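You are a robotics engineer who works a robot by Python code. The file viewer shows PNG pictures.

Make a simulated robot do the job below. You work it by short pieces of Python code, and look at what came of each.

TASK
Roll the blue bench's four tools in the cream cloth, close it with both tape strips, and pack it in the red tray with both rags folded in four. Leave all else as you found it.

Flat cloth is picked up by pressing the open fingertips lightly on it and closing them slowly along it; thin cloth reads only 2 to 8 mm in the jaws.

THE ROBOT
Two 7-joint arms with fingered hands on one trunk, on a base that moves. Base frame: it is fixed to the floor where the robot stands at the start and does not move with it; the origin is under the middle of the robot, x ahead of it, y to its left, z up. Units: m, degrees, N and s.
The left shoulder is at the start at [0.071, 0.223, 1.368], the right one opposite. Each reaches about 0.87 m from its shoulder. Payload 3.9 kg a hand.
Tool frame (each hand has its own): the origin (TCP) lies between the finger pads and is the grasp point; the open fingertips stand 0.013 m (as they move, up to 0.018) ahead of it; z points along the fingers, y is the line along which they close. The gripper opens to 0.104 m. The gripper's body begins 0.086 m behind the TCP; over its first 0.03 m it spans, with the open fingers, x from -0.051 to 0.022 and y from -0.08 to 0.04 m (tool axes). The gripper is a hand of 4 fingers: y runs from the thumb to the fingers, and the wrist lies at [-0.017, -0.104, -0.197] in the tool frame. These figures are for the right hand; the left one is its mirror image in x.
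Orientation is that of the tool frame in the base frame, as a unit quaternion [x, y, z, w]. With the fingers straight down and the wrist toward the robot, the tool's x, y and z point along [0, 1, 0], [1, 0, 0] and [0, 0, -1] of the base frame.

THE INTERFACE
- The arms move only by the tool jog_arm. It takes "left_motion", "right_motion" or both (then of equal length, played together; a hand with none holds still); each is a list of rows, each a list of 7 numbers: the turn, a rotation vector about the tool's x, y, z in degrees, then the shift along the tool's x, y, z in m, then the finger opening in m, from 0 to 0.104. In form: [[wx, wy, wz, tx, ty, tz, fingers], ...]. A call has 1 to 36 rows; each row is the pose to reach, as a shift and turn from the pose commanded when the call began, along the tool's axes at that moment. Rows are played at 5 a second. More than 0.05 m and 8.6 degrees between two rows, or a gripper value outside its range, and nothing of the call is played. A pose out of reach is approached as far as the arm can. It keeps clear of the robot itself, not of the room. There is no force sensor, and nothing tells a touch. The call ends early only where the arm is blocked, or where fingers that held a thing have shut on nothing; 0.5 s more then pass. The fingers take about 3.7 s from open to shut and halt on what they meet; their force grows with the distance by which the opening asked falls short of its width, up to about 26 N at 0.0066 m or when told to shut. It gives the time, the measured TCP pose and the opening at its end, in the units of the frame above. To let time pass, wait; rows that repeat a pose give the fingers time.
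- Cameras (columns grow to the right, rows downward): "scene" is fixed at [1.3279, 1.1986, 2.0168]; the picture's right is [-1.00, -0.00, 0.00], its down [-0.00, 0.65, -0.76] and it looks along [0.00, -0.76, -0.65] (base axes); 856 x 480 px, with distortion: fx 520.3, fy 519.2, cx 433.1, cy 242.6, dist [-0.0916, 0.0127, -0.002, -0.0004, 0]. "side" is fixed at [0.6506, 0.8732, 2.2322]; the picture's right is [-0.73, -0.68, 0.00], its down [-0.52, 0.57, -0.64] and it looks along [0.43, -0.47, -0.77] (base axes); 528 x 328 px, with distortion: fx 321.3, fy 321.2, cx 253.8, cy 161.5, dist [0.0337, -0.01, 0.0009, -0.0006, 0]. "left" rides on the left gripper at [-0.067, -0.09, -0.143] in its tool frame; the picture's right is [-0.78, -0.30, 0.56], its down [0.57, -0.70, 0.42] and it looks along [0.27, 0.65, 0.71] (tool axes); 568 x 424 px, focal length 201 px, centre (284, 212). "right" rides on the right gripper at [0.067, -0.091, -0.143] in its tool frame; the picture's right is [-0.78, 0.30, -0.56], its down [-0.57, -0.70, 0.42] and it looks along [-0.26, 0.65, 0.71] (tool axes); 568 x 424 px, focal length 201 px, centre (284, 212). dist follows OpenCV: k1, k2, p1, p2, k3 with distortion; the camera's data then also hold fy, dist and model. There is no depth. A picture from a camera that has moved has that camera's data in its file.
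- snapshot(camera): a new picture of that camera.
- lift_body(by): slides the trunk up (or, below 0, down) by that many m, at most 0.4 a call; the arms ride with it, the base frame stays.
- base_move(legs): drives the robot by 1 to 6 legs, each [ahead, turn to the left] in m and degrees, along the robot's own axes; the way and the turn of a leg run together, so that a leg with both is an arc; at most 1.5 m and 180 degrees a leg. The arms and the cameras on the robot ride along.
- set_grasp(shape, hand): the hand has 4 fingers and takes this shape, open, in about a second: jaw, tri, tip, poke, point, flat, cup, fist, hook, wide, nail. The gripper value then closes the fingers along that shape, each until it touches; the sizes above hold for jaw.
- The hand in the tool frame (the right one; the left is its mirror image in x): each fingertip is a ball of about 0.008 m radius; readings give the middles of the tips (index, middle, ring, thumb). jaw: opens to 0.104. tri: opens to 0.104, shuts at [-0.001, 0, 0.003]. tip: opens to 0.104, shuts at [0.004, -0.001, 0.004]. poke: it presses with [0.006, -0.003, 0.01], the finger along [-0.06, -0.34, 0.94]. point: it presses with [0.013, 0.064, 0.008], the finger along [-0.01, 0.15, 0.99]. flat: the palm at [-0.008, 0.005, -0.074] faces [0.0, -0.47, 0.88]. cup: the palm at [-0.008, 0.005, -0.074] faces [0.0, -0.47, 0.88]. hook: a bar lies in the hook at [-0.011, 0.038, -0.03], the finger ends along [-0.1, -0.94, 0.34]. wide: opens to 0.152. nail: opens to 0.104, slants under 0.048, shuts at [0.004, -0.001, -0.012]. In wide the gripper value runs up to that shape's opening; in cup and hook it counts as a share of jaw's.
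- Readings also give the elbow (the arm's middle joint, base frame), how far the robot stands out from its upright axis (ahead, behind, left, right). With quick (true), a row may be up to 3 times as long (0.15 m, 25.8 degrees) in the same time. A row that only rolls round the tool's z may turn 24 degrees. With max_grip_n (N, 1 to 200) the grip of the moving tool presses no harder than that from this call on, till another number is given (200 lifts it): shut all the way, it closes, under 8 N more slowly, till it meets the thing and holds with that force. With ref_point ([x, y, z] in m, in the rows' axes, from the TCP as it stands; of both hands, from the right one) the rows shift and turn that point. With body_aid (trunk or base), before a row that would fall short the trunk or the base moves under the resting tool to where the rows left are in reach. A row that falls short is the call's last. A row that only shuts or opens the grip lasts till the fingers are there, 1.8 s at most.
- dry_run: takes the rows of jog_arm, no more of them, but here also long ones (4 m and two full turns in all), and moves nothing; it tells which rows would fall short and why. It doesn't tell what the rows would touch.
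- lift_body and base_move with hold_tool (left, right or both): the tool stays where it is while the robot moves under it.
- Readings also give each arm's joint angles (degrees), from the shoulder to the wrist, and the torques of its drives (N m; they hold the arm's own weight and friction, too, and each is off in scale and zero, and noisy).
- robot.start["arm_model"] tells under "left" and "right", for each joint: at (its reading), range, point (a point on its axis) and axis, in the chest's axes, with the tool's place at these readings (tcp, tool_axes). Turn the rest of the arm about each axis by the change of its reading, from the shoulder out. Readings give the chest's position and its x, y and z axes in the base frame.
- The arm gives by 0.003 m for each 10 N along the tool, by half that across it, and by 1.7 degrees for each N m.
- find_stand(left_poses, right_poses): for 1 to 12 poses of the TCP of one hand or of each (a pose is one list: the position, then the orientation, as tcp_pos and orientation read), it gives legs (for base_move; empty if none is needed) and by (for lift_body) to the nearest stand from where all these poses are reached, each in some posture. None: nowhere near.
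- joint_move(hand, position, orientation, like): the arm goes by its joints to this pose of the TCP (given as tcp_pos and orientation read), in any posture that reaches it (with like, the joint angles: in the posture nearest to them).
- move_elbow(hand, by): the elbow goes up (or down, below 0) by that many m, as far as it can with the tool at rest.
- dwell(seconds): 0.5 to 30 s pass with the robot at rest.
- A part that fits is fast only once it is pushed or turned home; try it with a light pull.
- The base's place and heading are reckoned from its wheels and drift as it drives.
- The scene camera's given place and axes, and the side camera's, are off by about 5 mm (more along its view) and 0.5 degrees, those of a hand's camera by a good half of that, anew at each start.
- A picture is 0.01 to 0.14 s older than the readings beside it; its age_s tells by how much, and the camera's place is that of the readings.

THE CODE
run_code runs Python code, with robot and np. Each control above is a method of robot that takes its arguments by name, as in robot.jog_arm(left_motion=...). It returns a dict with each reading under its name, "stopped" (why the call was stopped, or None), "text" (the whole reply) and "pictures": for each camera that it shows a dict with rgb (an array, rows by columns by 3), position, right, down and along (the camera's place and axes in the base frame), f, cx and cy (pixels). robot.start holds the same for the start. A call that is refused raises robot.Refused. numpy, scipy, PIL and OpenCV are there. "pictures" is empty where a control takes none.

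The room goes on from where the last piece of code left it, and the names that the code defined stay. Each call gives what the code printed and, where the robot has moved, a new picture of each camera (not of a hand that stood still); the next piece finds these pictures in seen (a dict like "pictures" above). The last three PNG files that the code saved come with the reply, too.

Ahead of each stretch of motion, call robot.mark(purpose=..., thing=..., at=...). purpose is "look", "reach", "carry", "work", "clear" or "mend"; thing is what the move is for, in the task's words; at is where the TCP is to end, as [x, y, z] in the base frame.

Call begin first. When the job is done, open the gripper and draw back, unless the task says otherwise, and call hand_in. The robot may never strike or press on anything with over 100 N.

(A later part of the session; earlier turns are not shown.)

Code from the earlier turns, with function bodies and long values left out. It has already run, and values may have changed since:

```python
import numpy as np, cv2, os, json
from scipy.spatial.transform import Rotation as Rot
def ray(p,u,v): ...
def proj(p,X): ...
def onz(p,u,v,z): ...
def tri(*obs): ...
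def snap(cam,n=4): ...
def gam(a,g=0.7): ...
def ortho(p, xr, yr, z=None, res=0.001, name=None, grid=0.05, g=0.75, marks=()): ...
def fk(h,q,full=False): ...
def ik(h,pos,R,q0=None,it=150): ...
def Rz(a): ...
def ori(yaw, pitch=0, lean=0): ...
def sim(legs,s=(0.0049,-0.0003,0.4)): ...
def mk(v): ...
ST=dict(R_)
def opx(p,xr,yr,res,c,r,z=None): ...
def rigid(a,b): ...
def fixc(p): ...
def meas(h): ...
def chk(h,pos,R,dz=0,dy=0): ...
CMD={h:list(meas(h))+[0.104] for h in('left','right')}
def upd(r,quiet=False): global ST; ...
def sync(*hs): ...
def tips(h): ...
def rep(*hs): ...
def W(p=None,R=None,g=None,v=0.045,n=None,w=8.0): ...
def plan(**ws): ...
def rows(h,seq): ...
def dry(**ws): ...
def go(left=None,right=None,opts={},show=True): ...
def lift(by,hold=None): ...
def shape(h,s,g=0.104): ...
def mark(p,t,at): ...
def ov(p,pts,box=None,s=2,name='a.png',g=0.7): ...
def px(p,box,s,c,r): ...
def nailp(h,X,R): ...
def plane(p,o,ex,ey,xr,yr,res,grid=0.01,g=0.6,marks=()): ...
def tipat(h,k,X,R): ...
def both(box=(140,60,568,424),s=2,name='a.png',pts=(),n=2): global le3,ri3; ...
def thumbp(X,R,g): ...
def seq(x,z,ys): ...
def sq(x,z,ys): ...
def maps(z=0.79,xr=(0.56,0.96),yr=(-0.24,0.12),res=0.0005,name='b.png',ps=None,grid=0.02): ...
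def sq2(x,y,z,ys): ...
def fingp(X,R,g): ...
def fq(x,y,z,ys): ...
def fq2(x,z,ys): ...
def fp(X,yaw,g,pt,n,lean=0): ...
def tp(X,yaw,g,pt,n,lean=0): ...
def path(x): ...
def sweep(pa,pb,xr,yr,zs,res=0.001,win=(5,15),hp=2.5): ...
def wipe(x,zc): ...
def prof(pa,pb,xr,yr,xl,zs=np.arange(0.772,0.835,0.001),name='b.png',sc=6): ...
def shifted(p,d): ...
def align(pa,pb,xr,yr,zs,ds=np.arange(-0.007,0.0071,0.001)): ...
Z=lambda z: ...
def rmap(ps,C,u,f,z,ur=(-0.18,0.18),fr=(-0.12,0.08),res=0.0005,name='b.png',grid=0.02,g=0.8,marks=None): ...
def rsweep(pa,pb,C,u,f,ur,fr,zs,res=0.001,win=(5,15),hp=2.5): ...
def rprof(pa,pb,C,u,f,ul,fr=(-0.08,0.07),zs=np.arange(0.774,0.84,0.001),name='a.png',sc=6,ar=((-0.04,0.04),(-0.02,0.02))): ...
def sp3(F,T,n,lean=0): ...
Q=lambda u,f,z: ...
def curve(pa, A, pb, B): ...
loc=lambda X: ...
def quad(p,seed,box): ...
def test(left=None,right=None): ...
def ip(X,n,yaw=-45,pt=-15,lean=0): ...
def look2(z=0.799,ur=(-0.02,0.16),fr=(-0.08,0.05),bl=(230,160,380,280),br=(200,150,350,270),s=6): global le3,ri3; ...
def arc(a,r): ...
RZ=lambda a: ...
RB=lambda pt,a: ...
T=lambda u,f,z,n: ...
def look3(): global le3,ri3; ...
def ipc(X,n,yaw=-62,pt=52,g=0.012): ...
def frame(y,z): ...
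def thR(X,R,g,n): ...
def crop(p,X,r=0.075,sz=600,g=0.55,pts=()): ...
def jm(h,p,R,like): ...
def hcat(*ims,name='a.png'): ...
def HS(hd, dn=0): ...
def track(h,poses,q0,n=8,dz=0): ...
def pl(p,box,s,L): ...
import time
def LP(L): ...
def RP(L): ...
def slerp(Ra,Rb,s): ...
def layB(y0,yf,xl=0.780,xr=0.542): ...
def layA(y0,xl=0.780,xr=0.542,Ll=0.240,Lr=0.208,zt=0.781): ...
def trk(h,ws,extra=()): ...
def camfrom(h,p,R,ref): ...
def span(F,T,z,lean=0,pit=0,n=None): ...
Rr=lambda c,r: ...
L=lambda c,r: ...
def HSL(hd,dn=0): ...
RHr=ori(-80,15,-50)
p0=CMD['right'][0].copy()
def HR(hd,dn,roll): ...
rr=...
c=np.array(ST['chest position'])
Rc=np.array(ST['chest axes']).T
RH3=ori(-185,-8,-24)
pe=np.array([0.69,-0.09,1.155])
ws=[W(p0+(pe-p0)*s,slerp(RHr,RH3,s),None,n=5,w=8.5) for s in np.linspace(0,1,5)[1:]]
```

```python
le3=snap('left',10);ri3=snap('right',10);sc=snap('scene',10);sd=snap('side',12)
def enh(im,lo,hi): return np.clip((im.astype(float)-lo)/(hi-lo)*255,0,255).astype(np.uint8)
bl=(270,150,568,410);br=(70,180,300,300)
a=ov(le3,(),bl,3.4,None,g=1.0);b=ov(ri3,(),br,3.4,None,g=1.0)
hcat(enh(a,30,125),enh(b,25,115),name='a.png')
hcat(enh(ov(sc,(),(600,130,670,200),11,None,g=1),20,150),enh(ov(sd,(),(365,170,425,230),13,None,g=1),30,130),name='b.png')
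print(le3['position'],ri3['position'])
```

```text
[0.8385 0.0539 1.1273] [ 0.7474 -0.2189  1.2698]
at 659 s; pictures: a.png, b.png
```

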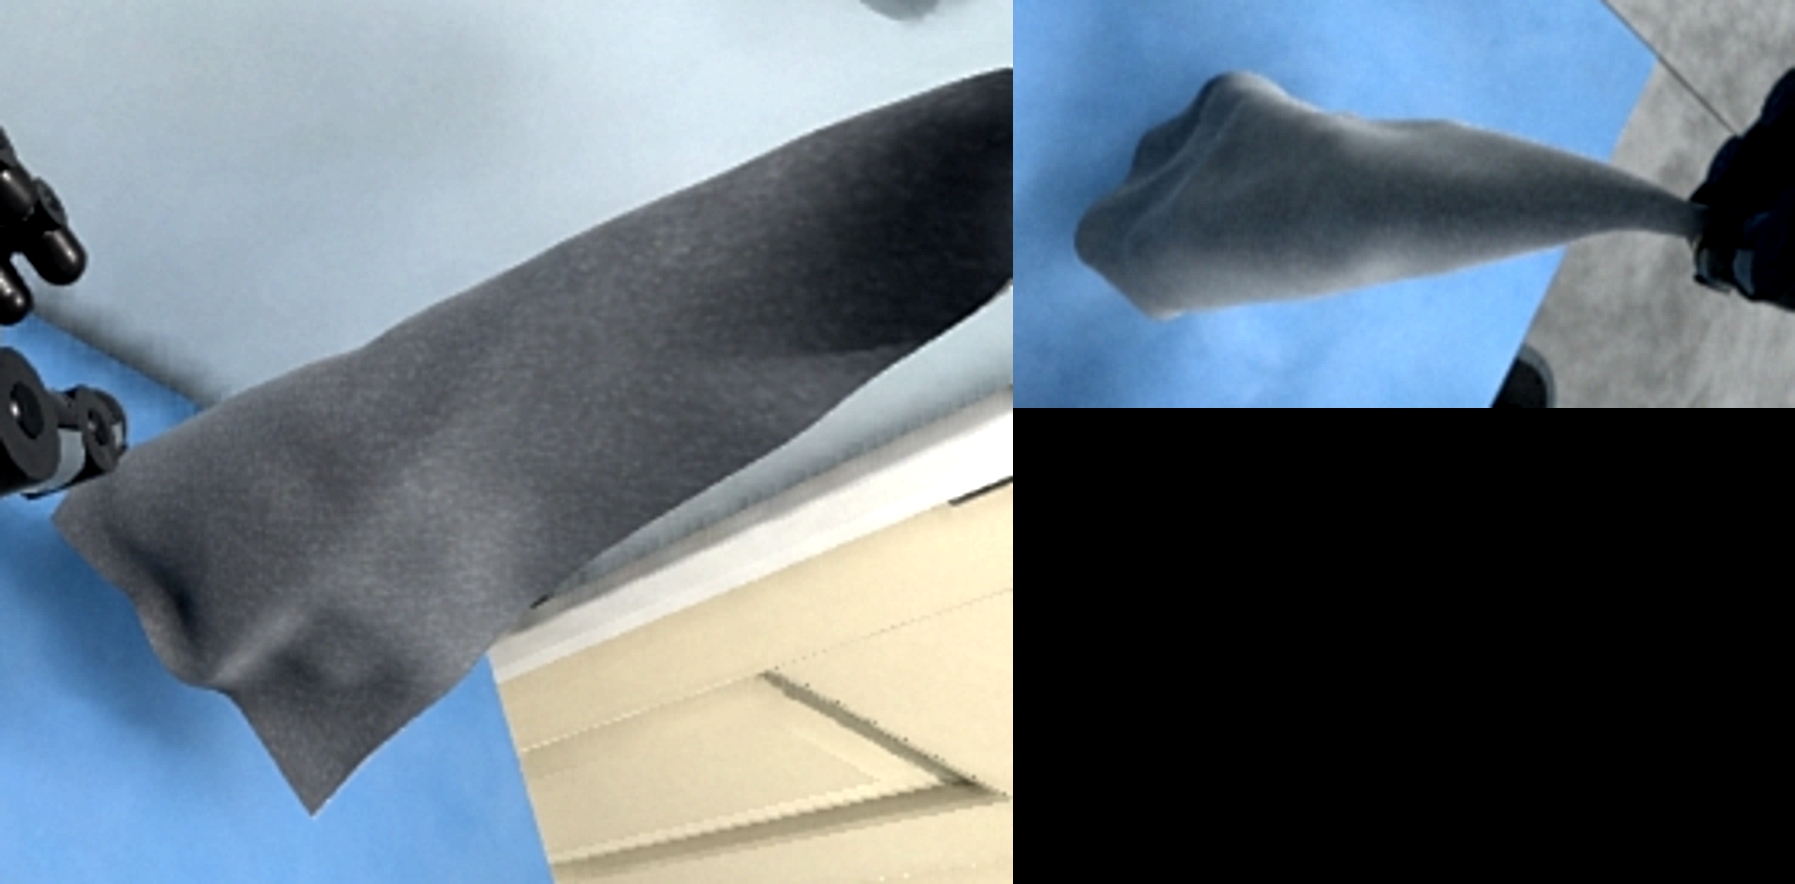

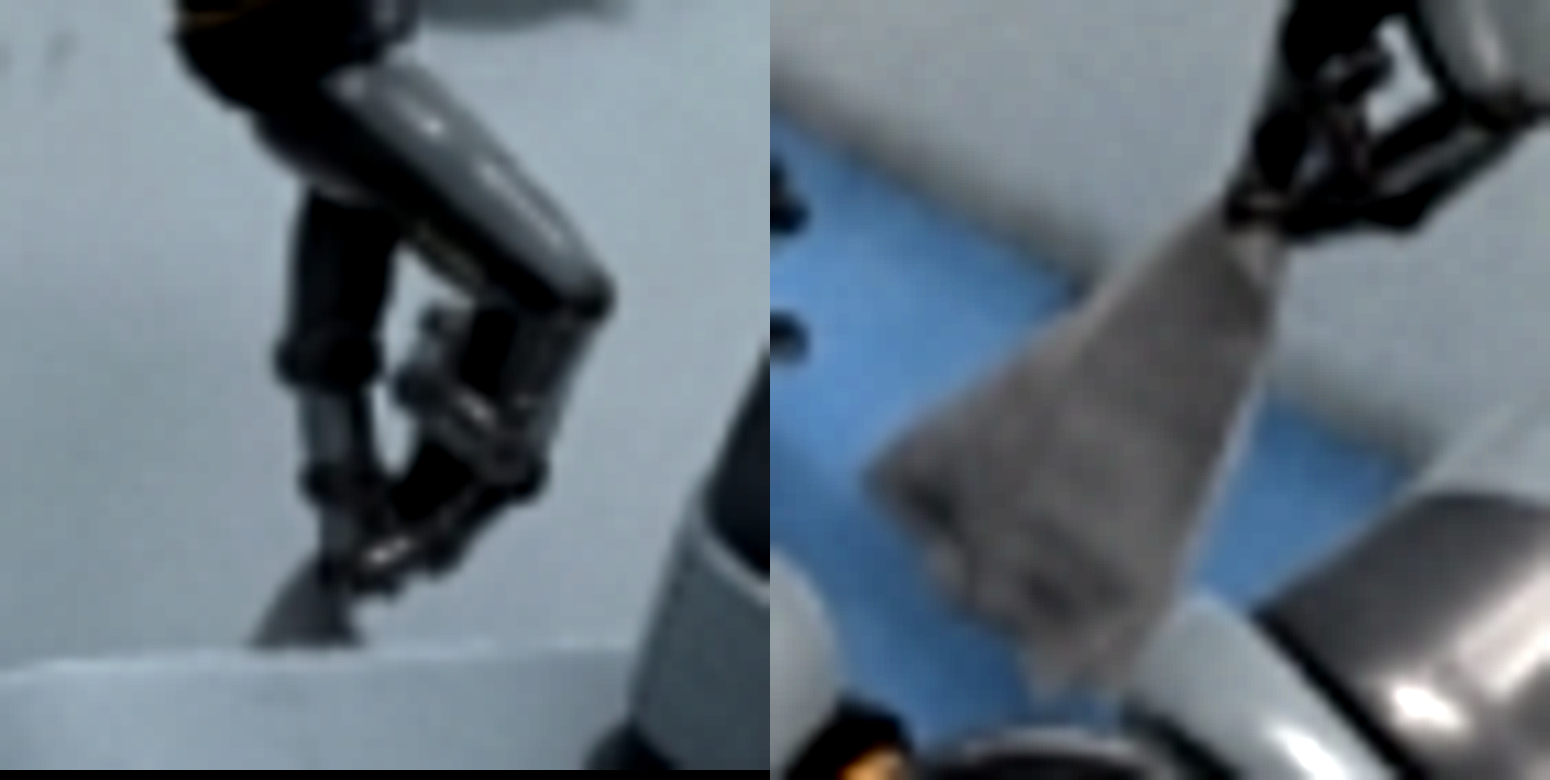

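```python
L=lambda c,r:px(le3,bl,3.4,c,r);Rr=lambda c,r:px(ri3,br,3.4,c-1013,r)
P=meas('right')[0]
for nm,q in[('corner',(313,818)),('left tip',(52,517)),('kink',(215,688)),('sil1',(490,650)),('sil2',(600,555)),('sil3',(800,430)),('sil4',(1010,285))]:
    o,d=ray(*L(*q));print(nm,[((o+d*t).round(3).tolist(),round(np.linalg.norm(o+d*t-P),3)) for t in(0.22,0.26,0.30,0.34,0.38,0.42)])
print(tri(L(52,517),Rr(1075,240)),tri(L(52,517),Rr(1160,318)),tri(L(215,688),Rr(1160,318)))
# side camera offset from the two hands' tips
S=lambda c,r:px(sd,(365,170,425,230),13,c-770,r)
print(np.array(S(1255,210)[1:]),proj(sd,P))
```

```text
corner [([0.71, -0.02, 0.965], np.float64(0.204)), ([0.687, -0.033, 0.935], np.float64(0.228)), ([0.663, -0.047, 0.906], np.float64(0.255)), ([0.64, -0.06, 0.876], np.float64(0.286)), ([0.616, -0.073, 0.846], np.float64(0.318)), ([0.593, -0.087, 0.817], np.float64(0.352))]
left tip [([0.785, -0.066, 0.951], np.float64(0.228)), ([0.776, -0.088, 0.918], np.float64(0.252)), ([0.766, -0.109, 0.886], np.float64(0.281)), ([0.756, -0.131, 0.854], np.float64(0.312)), ([0.747, -0.153, 0.822], np.float64(0.344)), ([0.737, -0.175, 0.79], np.float64(0.379))]
kink [([0.733, -0.039, 0.958], np.float64(0.208)), ([0.714, -0.056, 0.927], np.float64(0.232)), ([0.695, -0.073, 0.897], np.float64(0.26)), ([0.676, -0.09, 0.866], np.float64(0.29)), ([0.657, -0.107, 0.835], np.float64(0.323)), ([0.637, -0.124, 0.805], np.float64(0.357))]
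sil1 [([0.689, -0.053, 1.006], np.float64(0.154)), ([0.662, -0.072, 0.984], np.float64(0.175)), ([0.635, -0.092, 0.962], np.float64(0.201)), ([0.608, -0.111, 0.94], np.float64(0.232)), ([0.581, -0.131, 0.918], np.float64(0.265)), ([0.553, -0.15, 0.896], np.float64(0.299))]
sil2 [([0.681, -0.068, 1.035], np.float64(0.123)), ([0.652, -0.091, 1.018], np.float64(0.142)), ([0.623, -0.113, 1.002], np.float64(0.169)), ([0.595, -0.135, 0.985], np.float64(0.201)), ([0.566, -0.157, 0.968], np.float64(0.235)), ([0.537, -0.18, 0.951], np.float64(0.27))]
sil3 [([0.671, -0.081, 1.08], np.float64(0.078)), ([0.641, -0.106, 1.072], np.float64(0.098)), ([0.611, -0.13, 1.063], np.float64(0.128)), ([0.58, -0.155, 1.055], np.float64(0.163)), ([0.55, -0.18, 1.046], np.float64(0.199)), ([0.519, -0.204, 1.038], np.float64(0.237))]
sil4 [([0.671, -0.088, 1.122], np.float64(0.039)), ([0.64, -0.114, 1.121], np.float64(0.065)), ([0.61, -0.14, 1.12], np.float64(0.101)), ([0.579, -0.166, 1.119], np.float64(0.139)), ([0.549, -0.192, 1.118], np.float64(0.178)), ([0.518, -0.218, 1.117], np.float64(0.217))]
(array([ 0.7433, -0.1541,  0.8191]), [0.0026, 0.0026]) (array([ 0.7595, -0.1176,  0.873 ]), [0.0026, 0.0026]) (array([ 0.7265, -0.0964,  0.8935]), [0.0391, 0.0391])
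[401.8462 185.6923] [409.7601 191.2906]
at 659 s; pictures: none, as the robot has not moved
```

```python
off=proj(sd,P)-np.array(S(1255,210)[1:])
tl=tips('left');print('check left thumb',proj(sd,tl[3])-off,np.array(S(785,335)[1:]))
def S2(c,r):
    _,u,v=S(c,r);return (sd,u+off[0],v+off[1])
print('corner',tri(L(313,818),S2(1045,700)));print('left tip',tri(L(52,517),S2(862,480)));print('kink',tri(L(215,688),S2(975,620)))
print('right sil',[tri(L(*a),S2(*b)) for a,b in[((490,650),(1150,640)),((490,650),(1200,510)),((600,555),(1220,470)),((800,430),(1260,370))]])
hcat(ov(ri3,[[0.663,-0.047,0.906],[0.593,-0.087,0.817],[0.743,-0.154,0.82]],(0,100,330,424),2.6,None,g=0.55),name='a.png')
```

```text
check left thumb [362.6286 196.3209] [365.6923 195.3077]
corner (array([ 0.6612, -0.0539,  0.9115]), [0.0096, 0.0096])
left tip (array([ 0.7532, -0.141 ,  0.849 ]), [0.0053, 0.0053])
kink (array([ 0.6929, -0.079 ,  0.8989]), [0.0061, 0.0061])
right sil [(array([ 0.644 , -0.0794,  0.966 ]), [0.0067, 0.0067]), (array([ 0.653 , -0.0923,  0.9862]), [0.0164, 0.0164]), (array([ 0.6545, -0.0948,  1.0229]), [0.0064, 0.0064]), (array([ 0.6613, -0.0944,  1.0798]), [0.0049, 0.0049])]
at 659 s; pictures: a.png
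```

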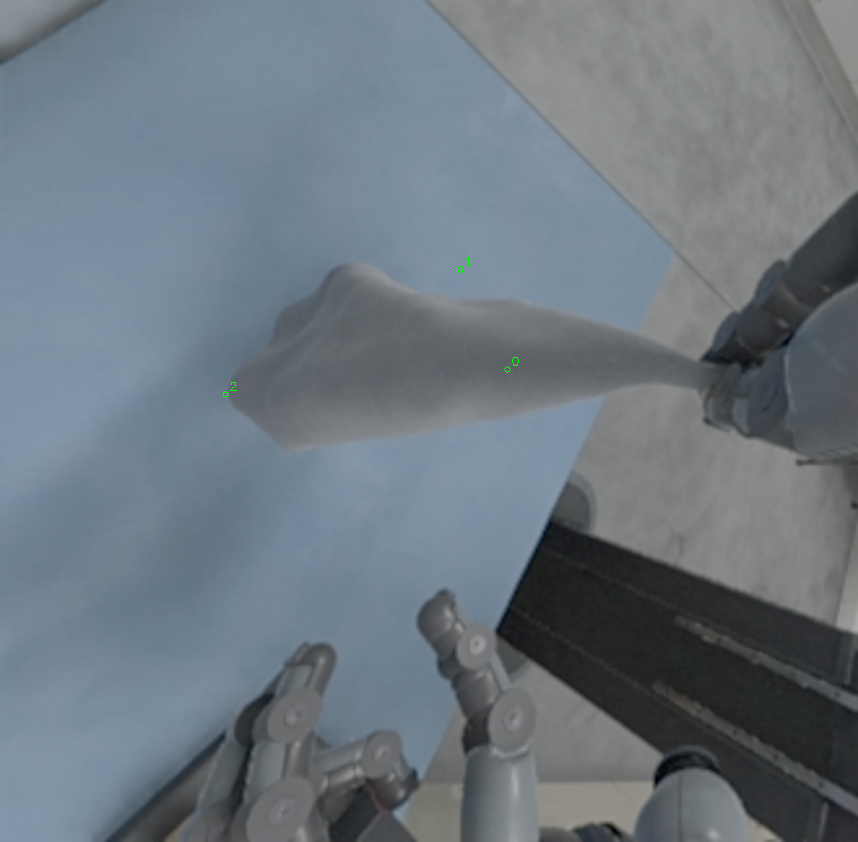

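```python
def HL(hd,dn,roll): return HSL(hd,dn)@Rot.from_euler('z',roll,degrees=True).as_matrix()
print(HL(-95,10,35).round(2))
p1=CMD['right'][0].copy()
def dr(**k):
    o=plan(**k);rr=robot.dry_run(**{h+'_motion':rows(h,x) for h,x in o.items()});return rr['text'].split('\n')[0][:200]
for R,nm in[(ori(-205,-8,-20),'-205'),(ori(-220,-8,-20),'-220'),(ori(-235,-8,-20),'-235'),(ori(-250,-8,-20),'-250')]:
  for pe in([0.78,-0.09,1.19],[0.74,-0.09,1.18]):
    ws=[W(p1+(np.array(pe)-p1)*s,slerp(RH3,R,s),None,n=4,w=8.5) for s in np.linspace(0,1,4)[1:]]
    t=track('right',[meas('right'),(np.array(pe),R)],ST['right_joint angles'],n=12)[1]
    print(nm,pe,t[0],t[1],t[3],'wrist',(pe+R@[-0.017,-0.104,-0.197]).round(2),'|',dr(right=ws))
for hd,dn,ro in[(-95,10,35),(-105,15,30),(-115,10,25),(-85,10,40)]:
  for pe in([0.78,-0.05,0.96],[0.74,-0.05,0.95]):
    R=HL(hd,dn,ro);t=track('left',[meas('left'),(np.array(pe),R)],ST['left_joint angles'],n=12)[1]
    print(hd,dn,ro,pe,t,dr(left=[W(pe,R,n=10,w=8.5)]))
```

```text
[[ 0.58  0.81 -0.09]
 [ 0.09 -0.17 -0.98]
 [-0.81  0.56 -0.17]]
-205 [0.78, -0.09, 1.19] [116.0, 38.0, -108.0, 82.0, 139.0, -104.0, 167.0] 0.0 [0.6, 0.07, 1.5] wrist [ 0.82 -0.17  1.39] | every row is in reach
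-205 [0.74, -0.09, 1.18] [116.0, 44.0, -110.0, 87.0, 137.0, -102.0, 165.0] 0.0 [0.57, 0.08, 1.5] wrist [ 0.78 -0.17  1.38] | every row is in reach
-220 [0.78, -0.09, 1.19] [127.0, 32.0, -127.0, 78.0, 160.0, -96.0, 167.0] 0.0 [0.64, 0.09, 1.53] wrist [ 0.8  -0.18  1.39] | every row is in reach
-220 [0.74, -0.09, 1.18] [124.0, 39.0, -124.0, 84.0, 153.0, -96.0, 168.0] 0.0 [0.6, 0.09, 1.53] wrist [ 0.76 -0.18  1.38] | every row is in reach
-235 [0.78, -0.09, 1.19] [123.0, 35.0, -127.0, 74.0, 160.0, -96.0, 167.0] 0.061 [0.61, 0.08, 1.52] wrist [ 0.78 -0.18  1.39] | right hand would fall short: row 12 (row 12: joint 5, 7 at its end (1 is at the shoulder); short by 0.011 m and 5.0 degrees; another posture of the arm reaches the last pose; with body_aid the robot l
-235 [0.74, -0.09, 1.18] [126.0, 39.0, -132.0, 81.0, 161.0, -93.0, 169.0] 0.03 [0.6, 0.09, 1.53] wrist [ 0.74 -0.18  1.38] | every row is in reach
-250 [0.78, -0.09, 1.19] [121.0, 40.0, -127.0, 74.0, 161.0, -93.0, 169.0] 0.109 [0.59, 0.08, 1.51] wrist [ 0.75 -0.18  1.39] | right hand would fall short: row 9, 10, 11, 12 (row 9: joint 5, 7 at its end (1 is at the shoulder); short by 0.004 m and 2.0 degrees; another posture of the arm reaches the last pose; with body_aid t
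-250 [0.74, -0.09, 1.18] [122.0, 44.0, -132.0, 80.0, 161.0, -91.0, 168.0] 0.095 [0.57, 0.09, 1.52] wrist [ 0.71 -0.18  1.38] | right hand would fall short: row 10, 11, 12 (row 10: joint 5, 7 at its end (1 is at the shoulder); short by 0.004 m and 4.0 degrees; another posture of the arm reaches the last pose; with body_aid the
-95 10 35 [0.78, -0.05, 0.96] ([11.0, -3.0, -68.0, 58.0, -90.0, -94.0, 168.0], np.float64(0.016), 33, [1.02, 0.3, 1.05]) every row is in reach
-95 10 35 [0.74, -0.05, 0.95] ([13.0, -10.0, -68.0, 49.0, -90.0, -94.0, 169.0], np.float64(0.025), 33, [0.98, 0.3, 1.06]) left hand would fall short: row 9, 10 (row 9: the arm would meet the robot's body; short by 0.011 m and 6.0 degrees; the last pose is in reach with the trunk moved by -0.15 m; with body_aid the robot 
-105 15 30 [0.78, -0.05, 0.96] ([7.0, 3.0, -67.0, 68.0, -90.0, -82.0, 169.0], np.float64(0.005), 33, [1.05, 0.32, 1.05]) every row is in reach
-105 15 30 [0.74, -0.05, 0.95] ([9.0, -4.0, -67.0, 60.0, -90.0, -83.0, 169.0], np.float64(0.013), 33, [1.01, 0.31, 1.05]) left hand would fall short: row 10 (row 10: joint 7 at its end (1 is at the shoulder); short by 0.004 m and 2.0 degrees; another posture of the arm reaches the last pose; with body_aid the robot looks
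-115 10 25 [0.78, -0.05, 0.96] ([-3.0, 9.0, -55.0, 74.0, -101.0, -66.0, 169.0], np.float64(0.076), 28, [1.12, 0.28, 1.06]) left hand would fall short: row 8, 9, 10 (row 8: joint 7 at its end (1 is at the shoulder); short by 0.007 m and 4.0 degrees; another posture of the arm reaches the last pose; with body_aid the robot 
-115 10 25 [0.74, -0.05, 0.95] ([13.0, 10.0, -76.0, 70.0, -77.0, -81.0, 166.0], np.float64(0.104), 29, [1.05, 0.36, 1.04]) left hand would fall short: row 7, 8, 9, 10 (row 7: joint 7 at its end (1 is at the shoulder); short by 0.004 m and 1.0 degrees; another posture of the arm reaches the last pose; with body_aid the rob
-85 10 40 [0.78, -0.05, 0.96] ([14.0, -12.0, -66.0, 43.0, -90.0, -102.0, 169.0], np.float64(0.007), 35, [0.97, 0.29, 1.07]) left hand would fall short: row 10 (row 10: the arm would meet the robot's body; short by 0.006 m and 6.0 degrees; the last pose is in reach with the trunk moved by -0.1 m; with body_aid the robot loo
-85 10 40 [0.74, -0.05, 0.95] ([20.0, -15.0, -76.0, 38.0, -77.0, -106.0, 169.0], np.float64(0.024), 35, [0.95, 0.27, 1.08]) left hand would fall short: row 9, 10 (row 9: the arm would meet the robot's body; short by 0.009 m and 6.0 degrees; the last pose is in reach with the trunk moved by -0.2 m; with body_aid the robot l
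at 659 s; pictures: scene, side
```

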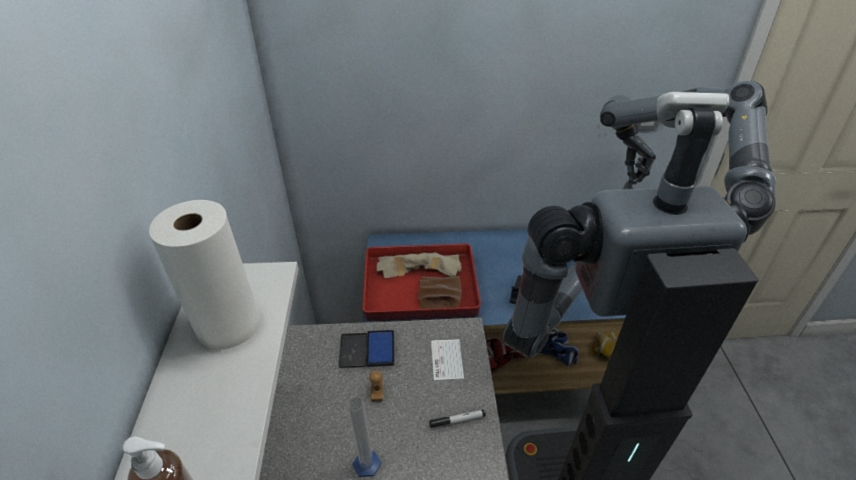

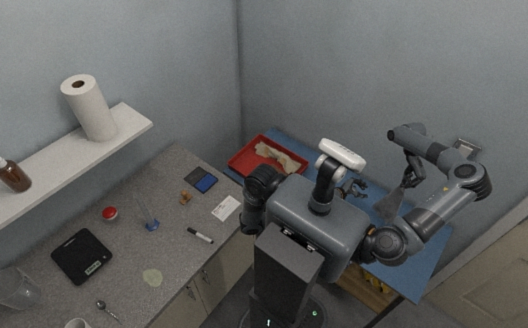

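```python
RH4=ori(-215,-8,-20);P4=np.array([0.785,-0.12,1.19])
print('cam',(P4+RH4@[0.067,-0.091,-0.143]).round(3),'wrist',(P4+RH4@[-0.017,-0.104,-0.197]).round(3))
RT=HSL(-122,22)
wr=[W(p1+(P4-p1)*s,slerp(RH3,RH4,s),None,n=4) for s in(0.1,0.5,1.0)]
wl=[W([0.835,-0.045,0.99],slerp(CMD['left'][1],RT,0.3),0.035,n=4),W([0.825,-0.03,0.975],slerp(CMD['left'][1],RT,0.7),0.035,n=4),thR([0.778,-0.018,0.965],RT,0.035,4)]
ex=[thR([0.775,-0.085,0.955],RT,0.035,4)]
trk('left',wl,ex)
print(dr(left=wl+ex,right=wr+[W(n=4)]))
```

```text
cam [ 0.776 -0.255  1.312] wrist [ 0.815 -0.209  1.393]
([-9.0, 11.0, -46.0, 107.0, -44.0, -36.0, 122.0], np.float64(0.0), 36, [1.09, 0.4, 1.05])
([-20.0, 8.0, -44.0, 108.0, -60.0, -33.0, 133.0], np.float64(0.0), 33, [1.07, 0.45, 1.05])
([-24.0, 3.0, -45.0, 101.0, -82.0, -36.0, 153.0], np.float64(0.0), 32, [1.04, 0.47, 1.06])
([-22.0, -2.0, -47.0, 93.0, -92.0, -45.0, 164.0], np.float64(0.0), 37, [1.02, 0.46, 1.06])
([-11.0, -7.0, -41.0, 83.0, -89.0, -42.0, 164.0], np.float64(0.0), 42, [1.0, 0.4, 1.05])
every row is in reach
at 659 s; pictures: scene, side
```

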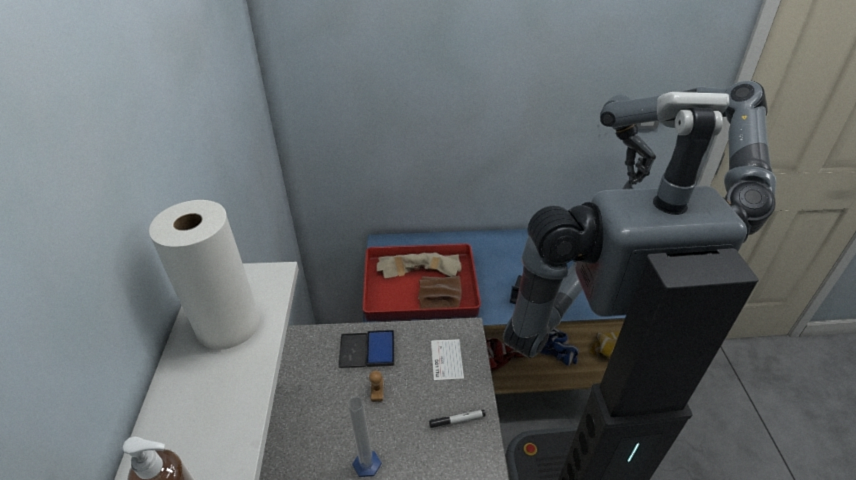

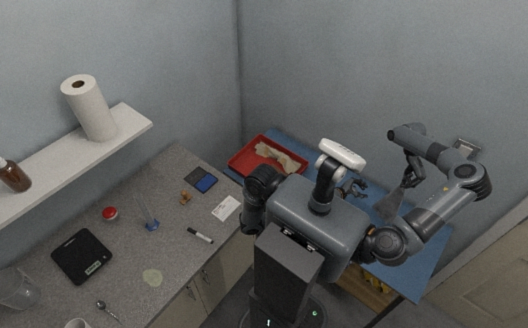

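```python
wl=[W([0.84,-0.045,0.99],slerp(CMD['left'][1],RT,0.3),0.035,n=4),W([0.845,-0.025,0.975],slerp(CMD['left'][1],RT,0.6),0.035,n=4),W([0.84,-0.02,0.97],slerp(CMD['left'][1],RT,0.8),0.035,n=4)]
if test(left=wl,right=wr):
    mark('reach','grey rag',wl[-1]['p'])
    r=go(left=wl,right=wr)
    time.sleep(2.4)
    lA=snap('left',5);ri3=snap('right',5)
    hcat(ov(lA,(),(200,60,568,424),2.3,None,g=0.55),ov(ri3,(),(0,100,330,424),2.5,None,g=0.5),name='a.png')
    sd=snap('side',6);hcat(ov(sd,(),(340,150,430,240),10,None,g=0.7),name='b.png')
```

```text
ok
left joints allow a turn about the tool's z of: [280.0, -30.0]|right joints allow a turn about the tool's z of: [10.0, -350.0]
left p [ 0.8382 -0.0205  0.9699] err mm [-1.8 -0.5 -0.1] deg [-0.2  0.2  0.2] gap 0.0349 
   q [-20.8, 9.4, -48.2, 101.6, -81.6, -43.1, 159.9] tq [2.62, -4.47, -0.02, 7.6, -0.9, 0.2, -0.1] elb [1.077, 0.4599, 1.0561] 
   tips [[0.8536, -0.0412, 0.9763], [0.8586, -0.0358, 0.9585], [0.8694, 0.0328, 0.9636], [0.8154, -0.0074, 0.9684]]
right p [ 0.7848 -0.119   1.1911] err mm [-0.2  1.   1.1] deg [-0.4 -0.   0.1] gap 0.0 
   q [113.4, 35.2, -106.8, 71.9, 141.1, -106.1, 171.6] tq [19.09, 6.77, 5.72, -4.4, -0.67, -0.5, 0.02] elb [0.6089, 0.0641, 1.479] 
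   tips [[0.776, -0.1185, 1.1831], [0.7929, -0.1115, 1.1928], [0.7844, -0.1109, 1.261], [0.7879, -0.1205, 1.1884]]
chest [0.834, 0.4282, 1.3329] t 661.9
at 666 s; pictures: scene, right, left, side, a.png, b.png
```

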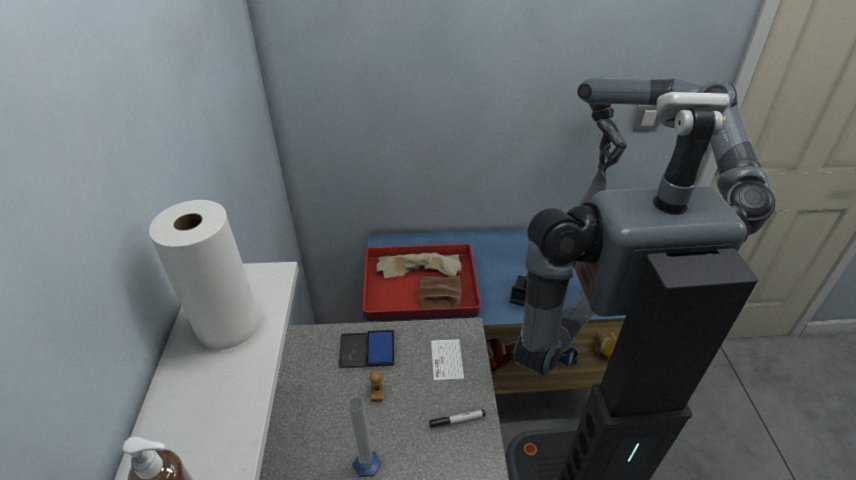

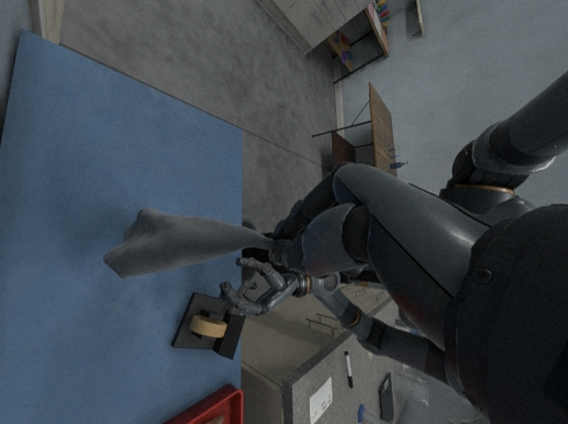

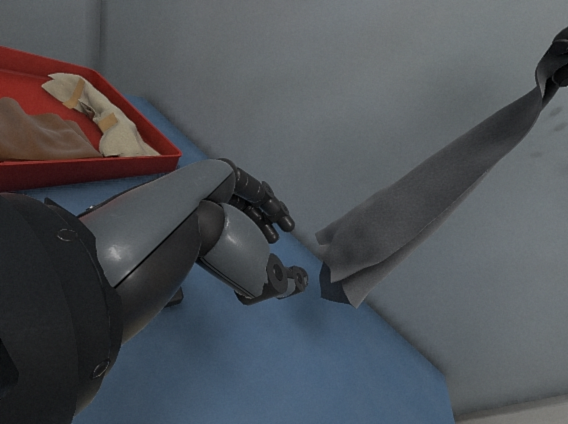

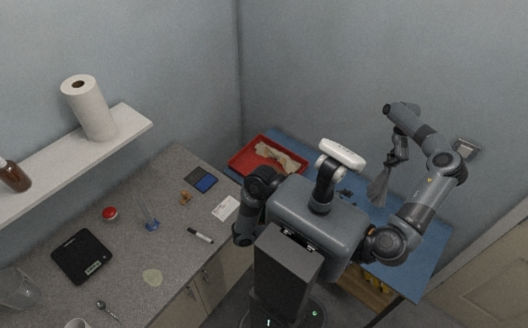

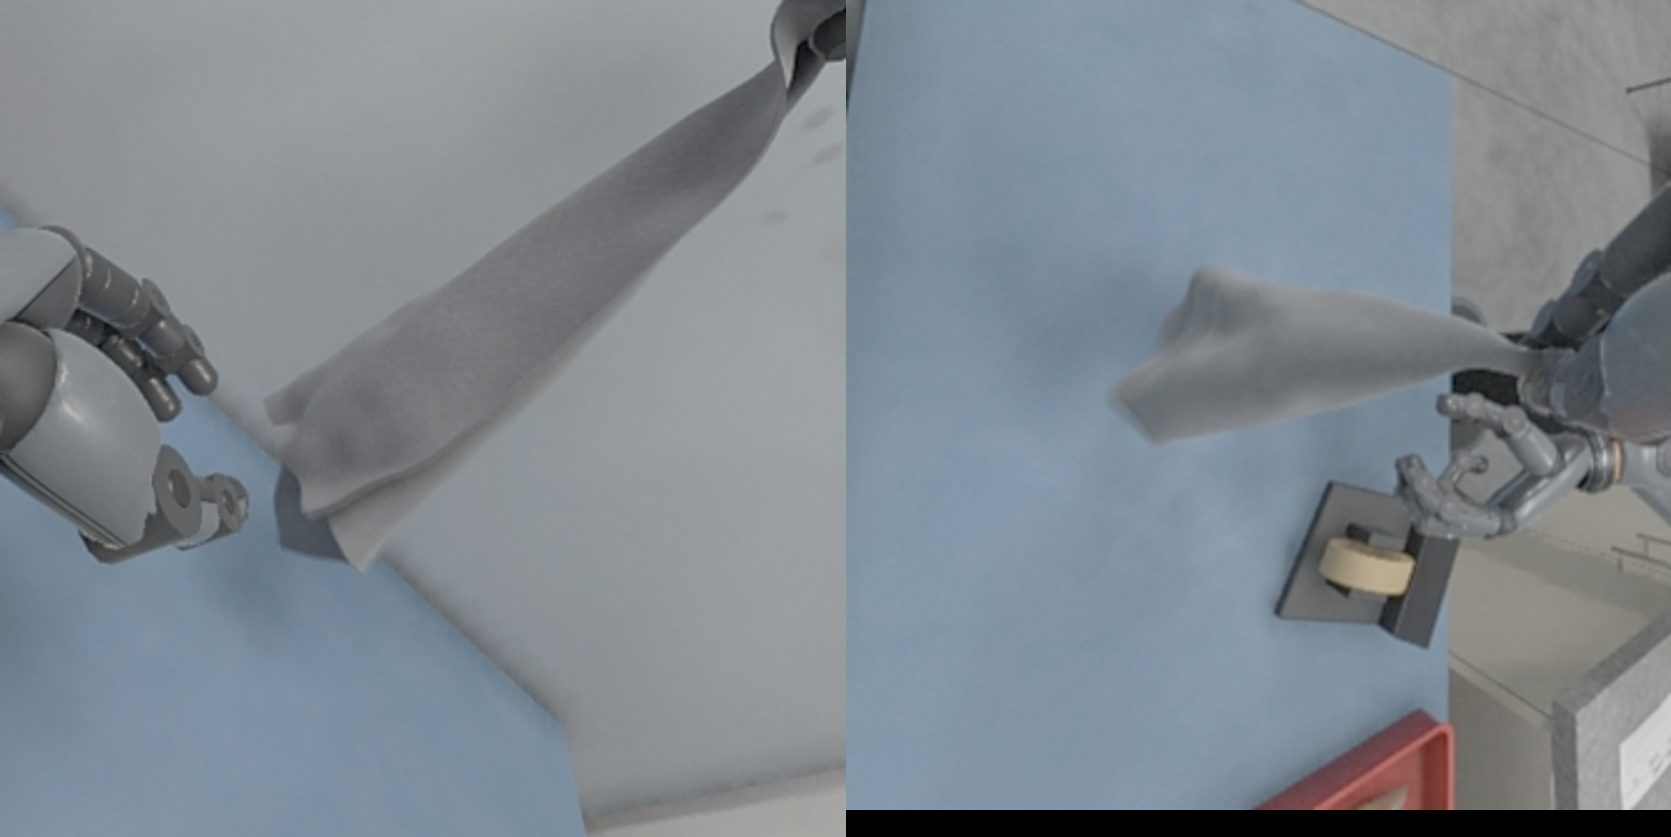

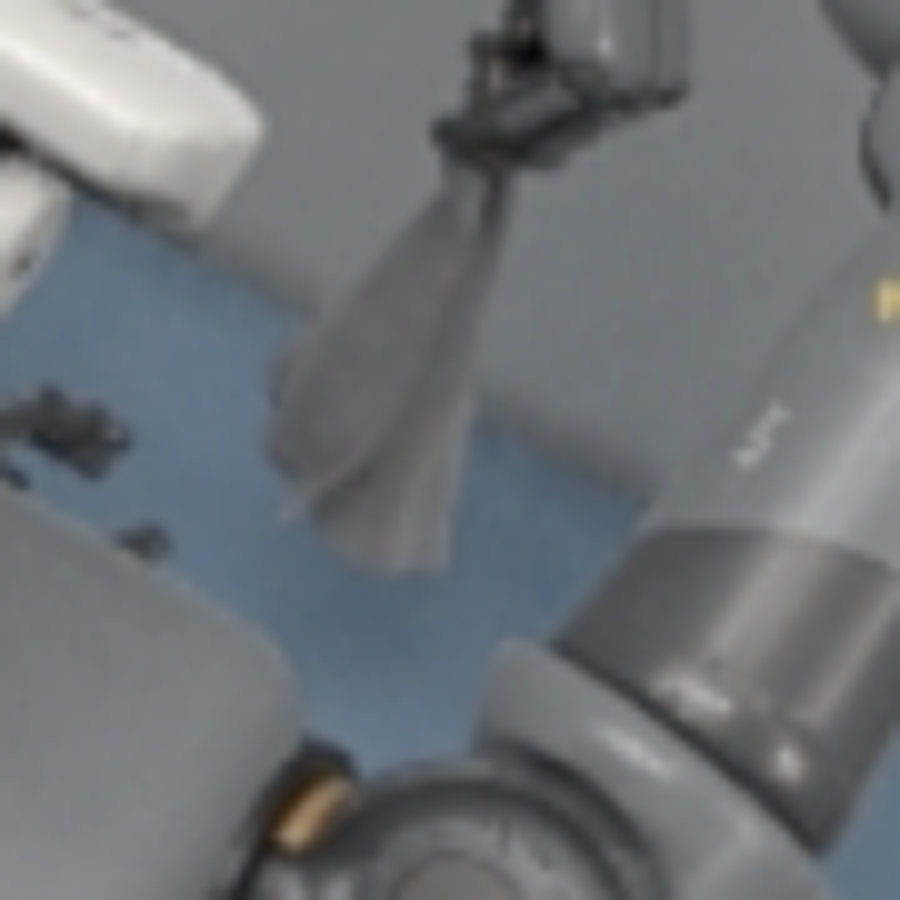

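```python
lA=snap('left',6);sd=snap('side',8)
bs=(340,150,430,240)
tl=tips('left');o1=proj(sd,tl[3])-np.array(px(sd,bs,10,145,543)[1:]);o2=proj(sd,meas('right')[0])-np.array(px(sd,bs,10,470,155)[1:]);print(o1,o2)
off=o1*0.6+o2*0.4
_,u,v=px(sd,bs,10,283,520)
Bq=px(lA,(200,60,568,424),2.3,307,518)
print(tri(Bq,(sd,u+off[0],v+off[1])))
P=meas('right')[0];o,d=ray(*Bq);print([((o+d*t).round(3).tolist(),round(np.linalg.norm(o+d*t-P),3)) for t in(0.2,0.22,0.24,0.26,0.28)])
hcat(enh(ov(lA,(),(300,200,430,320),7,None,g=1),30,130),name='a.png')
```

```text
[5.3179 6.1102] [7.5477 3.8212]
(array([ 0.776 , -0.091 ,  0.9314]), [0.0046, 0.0046])
[([0.786, -0.037, 0.969], np.float64(0.237)), ([0.782, -0.052, 0.957], np.float64(0.243)), ([0.778, -0.068, 0.945], np.float64(0.251)), ([0.774, -0.083, 0.933], np.float64(0.261)), ([0.77, -0.099, 0.921], np.float64(0.271))]
at 666 s; pictures: a.png
```

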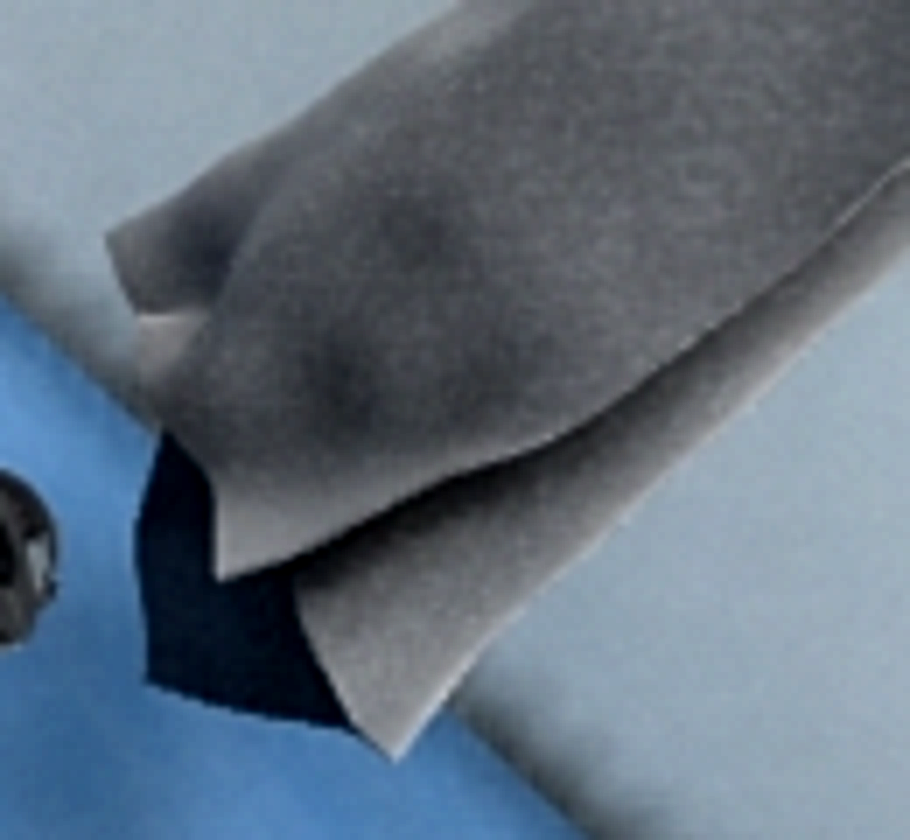

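```python
RT=HL(-124,20,10)
wl=[thR([0.768,-0.030,0.948],RT,0.035,6)]
ex=[thR([0.764,-0.09,0.94],RT,0.035,4)]
trk('left',wl,ex)
if test(left=wl+ex):
    mark('reach','grey rag',wl[-1]['p'])
    r=go(left=wl)
    lB=snap('left',6);ri3=snap('right',4)
    hcat(enh(ov(lB,tips('left'),(250,170,400,330),5.5,None,g=1),25,130),ov(ri3,tips('left'),(90,190,300,330),4,None,g=0.5),name='a.png')
```

```text
([-21.0, 9.0, -48.0, 102.0, -82.0, -43.0, 160.0], np.float64(0.0), 43, [1.08, 0.46, 1.06])
([-9.0, 7.0, -53.0, 87.0, -90.0, -51.0, 169.0], np.float64(0.005), 44, [1.07, 0.4, 1.04])
([-3.0, 1.0, -46.0, 78.0, -90.0, -45.0, 169.0], np.float64(0.008), 45, [1.04, 0.36, 1.04])
left hand would fall short: row 10 (row 10: joint 7 at its end (1 is at the shoulder); short by 0.008 m and 0.0 degrees; another posture of the arm reaches the last pose; with body_aid the robot looks for a place from which the rows are in reach)
at 666 s; pictures: scene, side
```

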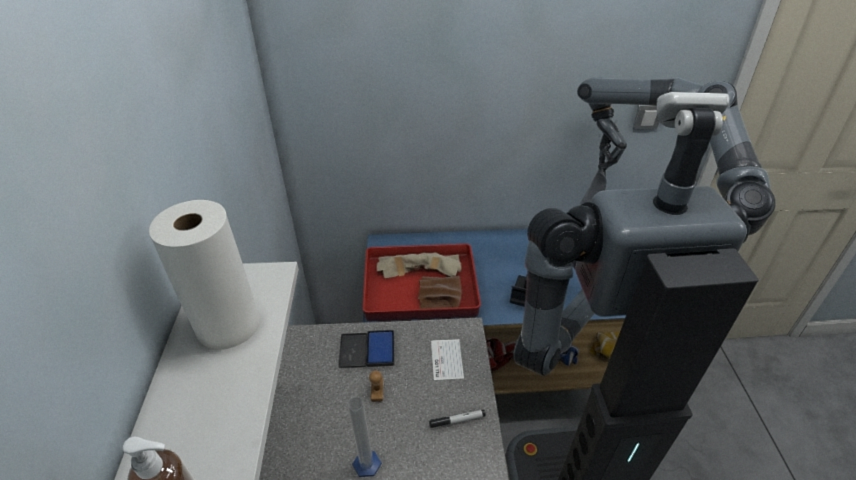

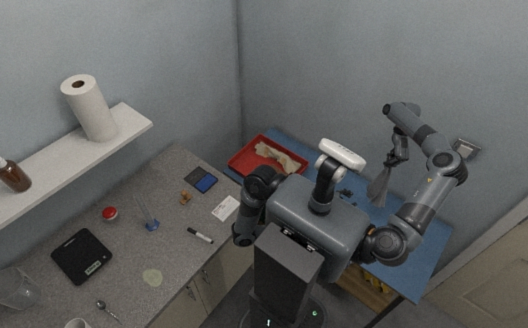

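```python
for hd in(-120,-130,-140):
  for dn in(20,32):
    for ro in(0,25,50):
      R=HL(hd,dn,ro);t=track('left',[meas('left'),(thumbp([0.764,-0.09,0.94],R,0.03),R)],ST['left_joint angles'],n=12)[1]
      print(hd,dn,ro,t[0],t[1],'y',R[:,1].round(2))
```

```text
-120 20 0 [-8.0, -8.0, -43.0, 77.0, -90.0, -46.0, 169.0] 0.008 y [ 0.87 -0.5   0.  ]
-120 20 25 [6.0, 7.0, -57.0, 74.0, -90.0, -57.0, 169.0] 0.005 y [ 0.71 -0.58  0.4 ]
-120 20 50 [7.0, 11.0, -53.0, 71.0, -111.0, -50.0, 167.0] 0.0 y [ 0.43 -0.55  0.72]
-120 32 0 [-7.0, -10.0, -44.0, 80.0, -77.0, -52.0, 149.0] 0.0 y [ 0.87 -0.5   0.  ]
-120 32 25 [-3.0, -1.0, -47.0, 79.0, -87.0, -46.0, 147.0] 0.0 y [ 0.67 -0.65  0.36]
-120 32 50 [3.0, 9.0, -50.0, 80.0, -97.0, -40.0, 145.0] 0.0 y [ 0.35 -0.67  0.65]
-130 20 0 [-8.0, -4.0, -40.0, 80.0, -90.0, -34.0, 169.0] 0.001 y [ 0.77 -0.64  0.  ]
-130 20 25 [6.0, 13.0, -55.0, 79.0, -90.0, -45.0, 169.0] 0.013 y [ 0.6  -0.69  0.4 ]
-130 20 50 [24.0, 24.0, -74.0, 75.0, -90.0, -57.0, 169.0] 0.009 y [ 0.32 -0.61  0.72]
-130 32 0 [-6.0, -5.0, -44.0, 85.0, -68.0, -44.0, 141.0] 0.0 y [ 0.77 -0.64  0.  ]
-130 32 25 [-1.0, 6.0, -47.0, 83.0, -83.0, -36.0, 146.0] 0.0 y [ 0.55 -0.75  0.36]
-130 32 50 [7.0, 16.0, -51.0, 82.0, -98.0, -32.0, 152.0] 0.0 y [ 0.23 -0.72  0.65]
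-140 20 0 [-2.0, 7.0, -45.0, 82.0, -78.0, -29.0, 167.0] 0.0 y [ 0.64 -0.77  0.  ]
-140 20 25 [11.0, 22.0, -58.0, 82.0, -82.0, -38.0, 169.0] 0.036 y [ 0.47 -0.79  0.4 ]
-140 20 50 [29.0, 32.0, -79.0, 81.0, -84.0, -51.0, 167.0] 0.081 y [ 0.21 -0.66  0.72]
-140 32 0 [-4.0, 2.0, -45.0, 88.0, -56.0, -37.0, 133.0] 0.0 y [ 0.64 -0.77  0.  ]
-140 32 25 [2.0, 11.0, -47.0, 84.0, -79.0, -26.0, 146.0] 0.0 y [ 0.41 -0.84  0.36]
-140 32 50 [14.0, 24.0, -54.0, 82.0, -103.0, -25.0, 166.0] 0.0 y [ 0.1  -0.75  0.65]
at 666 s; pictures: none, as the robot has not moved
```

```python
RT=HL(-114,30,15)
wl=[thR([0.768,-0.030,0.952],RT,0.035,6)]
ex=[thR([0.764,-0.095,0.938],RT,0.035,4)]
trk('left',wl,ex)
if test(left=wl+ex):
    mark('reach','grey rag',wl[-1]['p'])
    r=go(left=wl)
    lB=snap('left',6);ri3=snap('right',4)
    hcat(enh(ov(lB,tips('left'),(250,170,400,330),5.5,None,g=1),25,130),ov(ri3,tips('left'),(90,190,300,330),4,None,g=0.5),name='a.png')
```

```text
([-21.0, 9.0, -48.0, 102.0, -82.0, -43.0, 160.0], np.float64(0.0), 43, [1.08, 0.46, 1.06])
([-14.0, -3.0, -51.0, 86.0, -91.0, -57.0, 152.0], np.float64(0.0), 45, [1.02, 0.42, 1.05])
([-4.0, -8.0, -45.0, 75.0, -88.0, -54.0, 154.0], np.float64(0.0), 54, [1.0, 0.36, 1.05])
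ok
left joints allow a turn about the tool's z of: [300.0, -10.0]
left p [ 0.7886 -0.0416  0.9595] err mm [-1.6 -0.9  0.3] deg [-0.3  0.2  0.3] gap 0.0349 
   q [-11.7, -1.8, -52.9, 85.7, -88.2, -59.6, 153.2] tq [3.33, -6.79, -0.35, 7.84, -1.0, 0.09, -0.04] elb [1.0251, 0.408, 1.0471] 
   tips [[0.8038, -0.0606, 0.9702], [0.8127, -0.0547, 0.9541], [0.8149, 0.0146, 0.9598], [0.7658, -0.0309, 0.9519]]
chest [0.8339, 0.4283, 1.3332] t 667.5
at 667 s; pictures: scene, left, side, a.png
```

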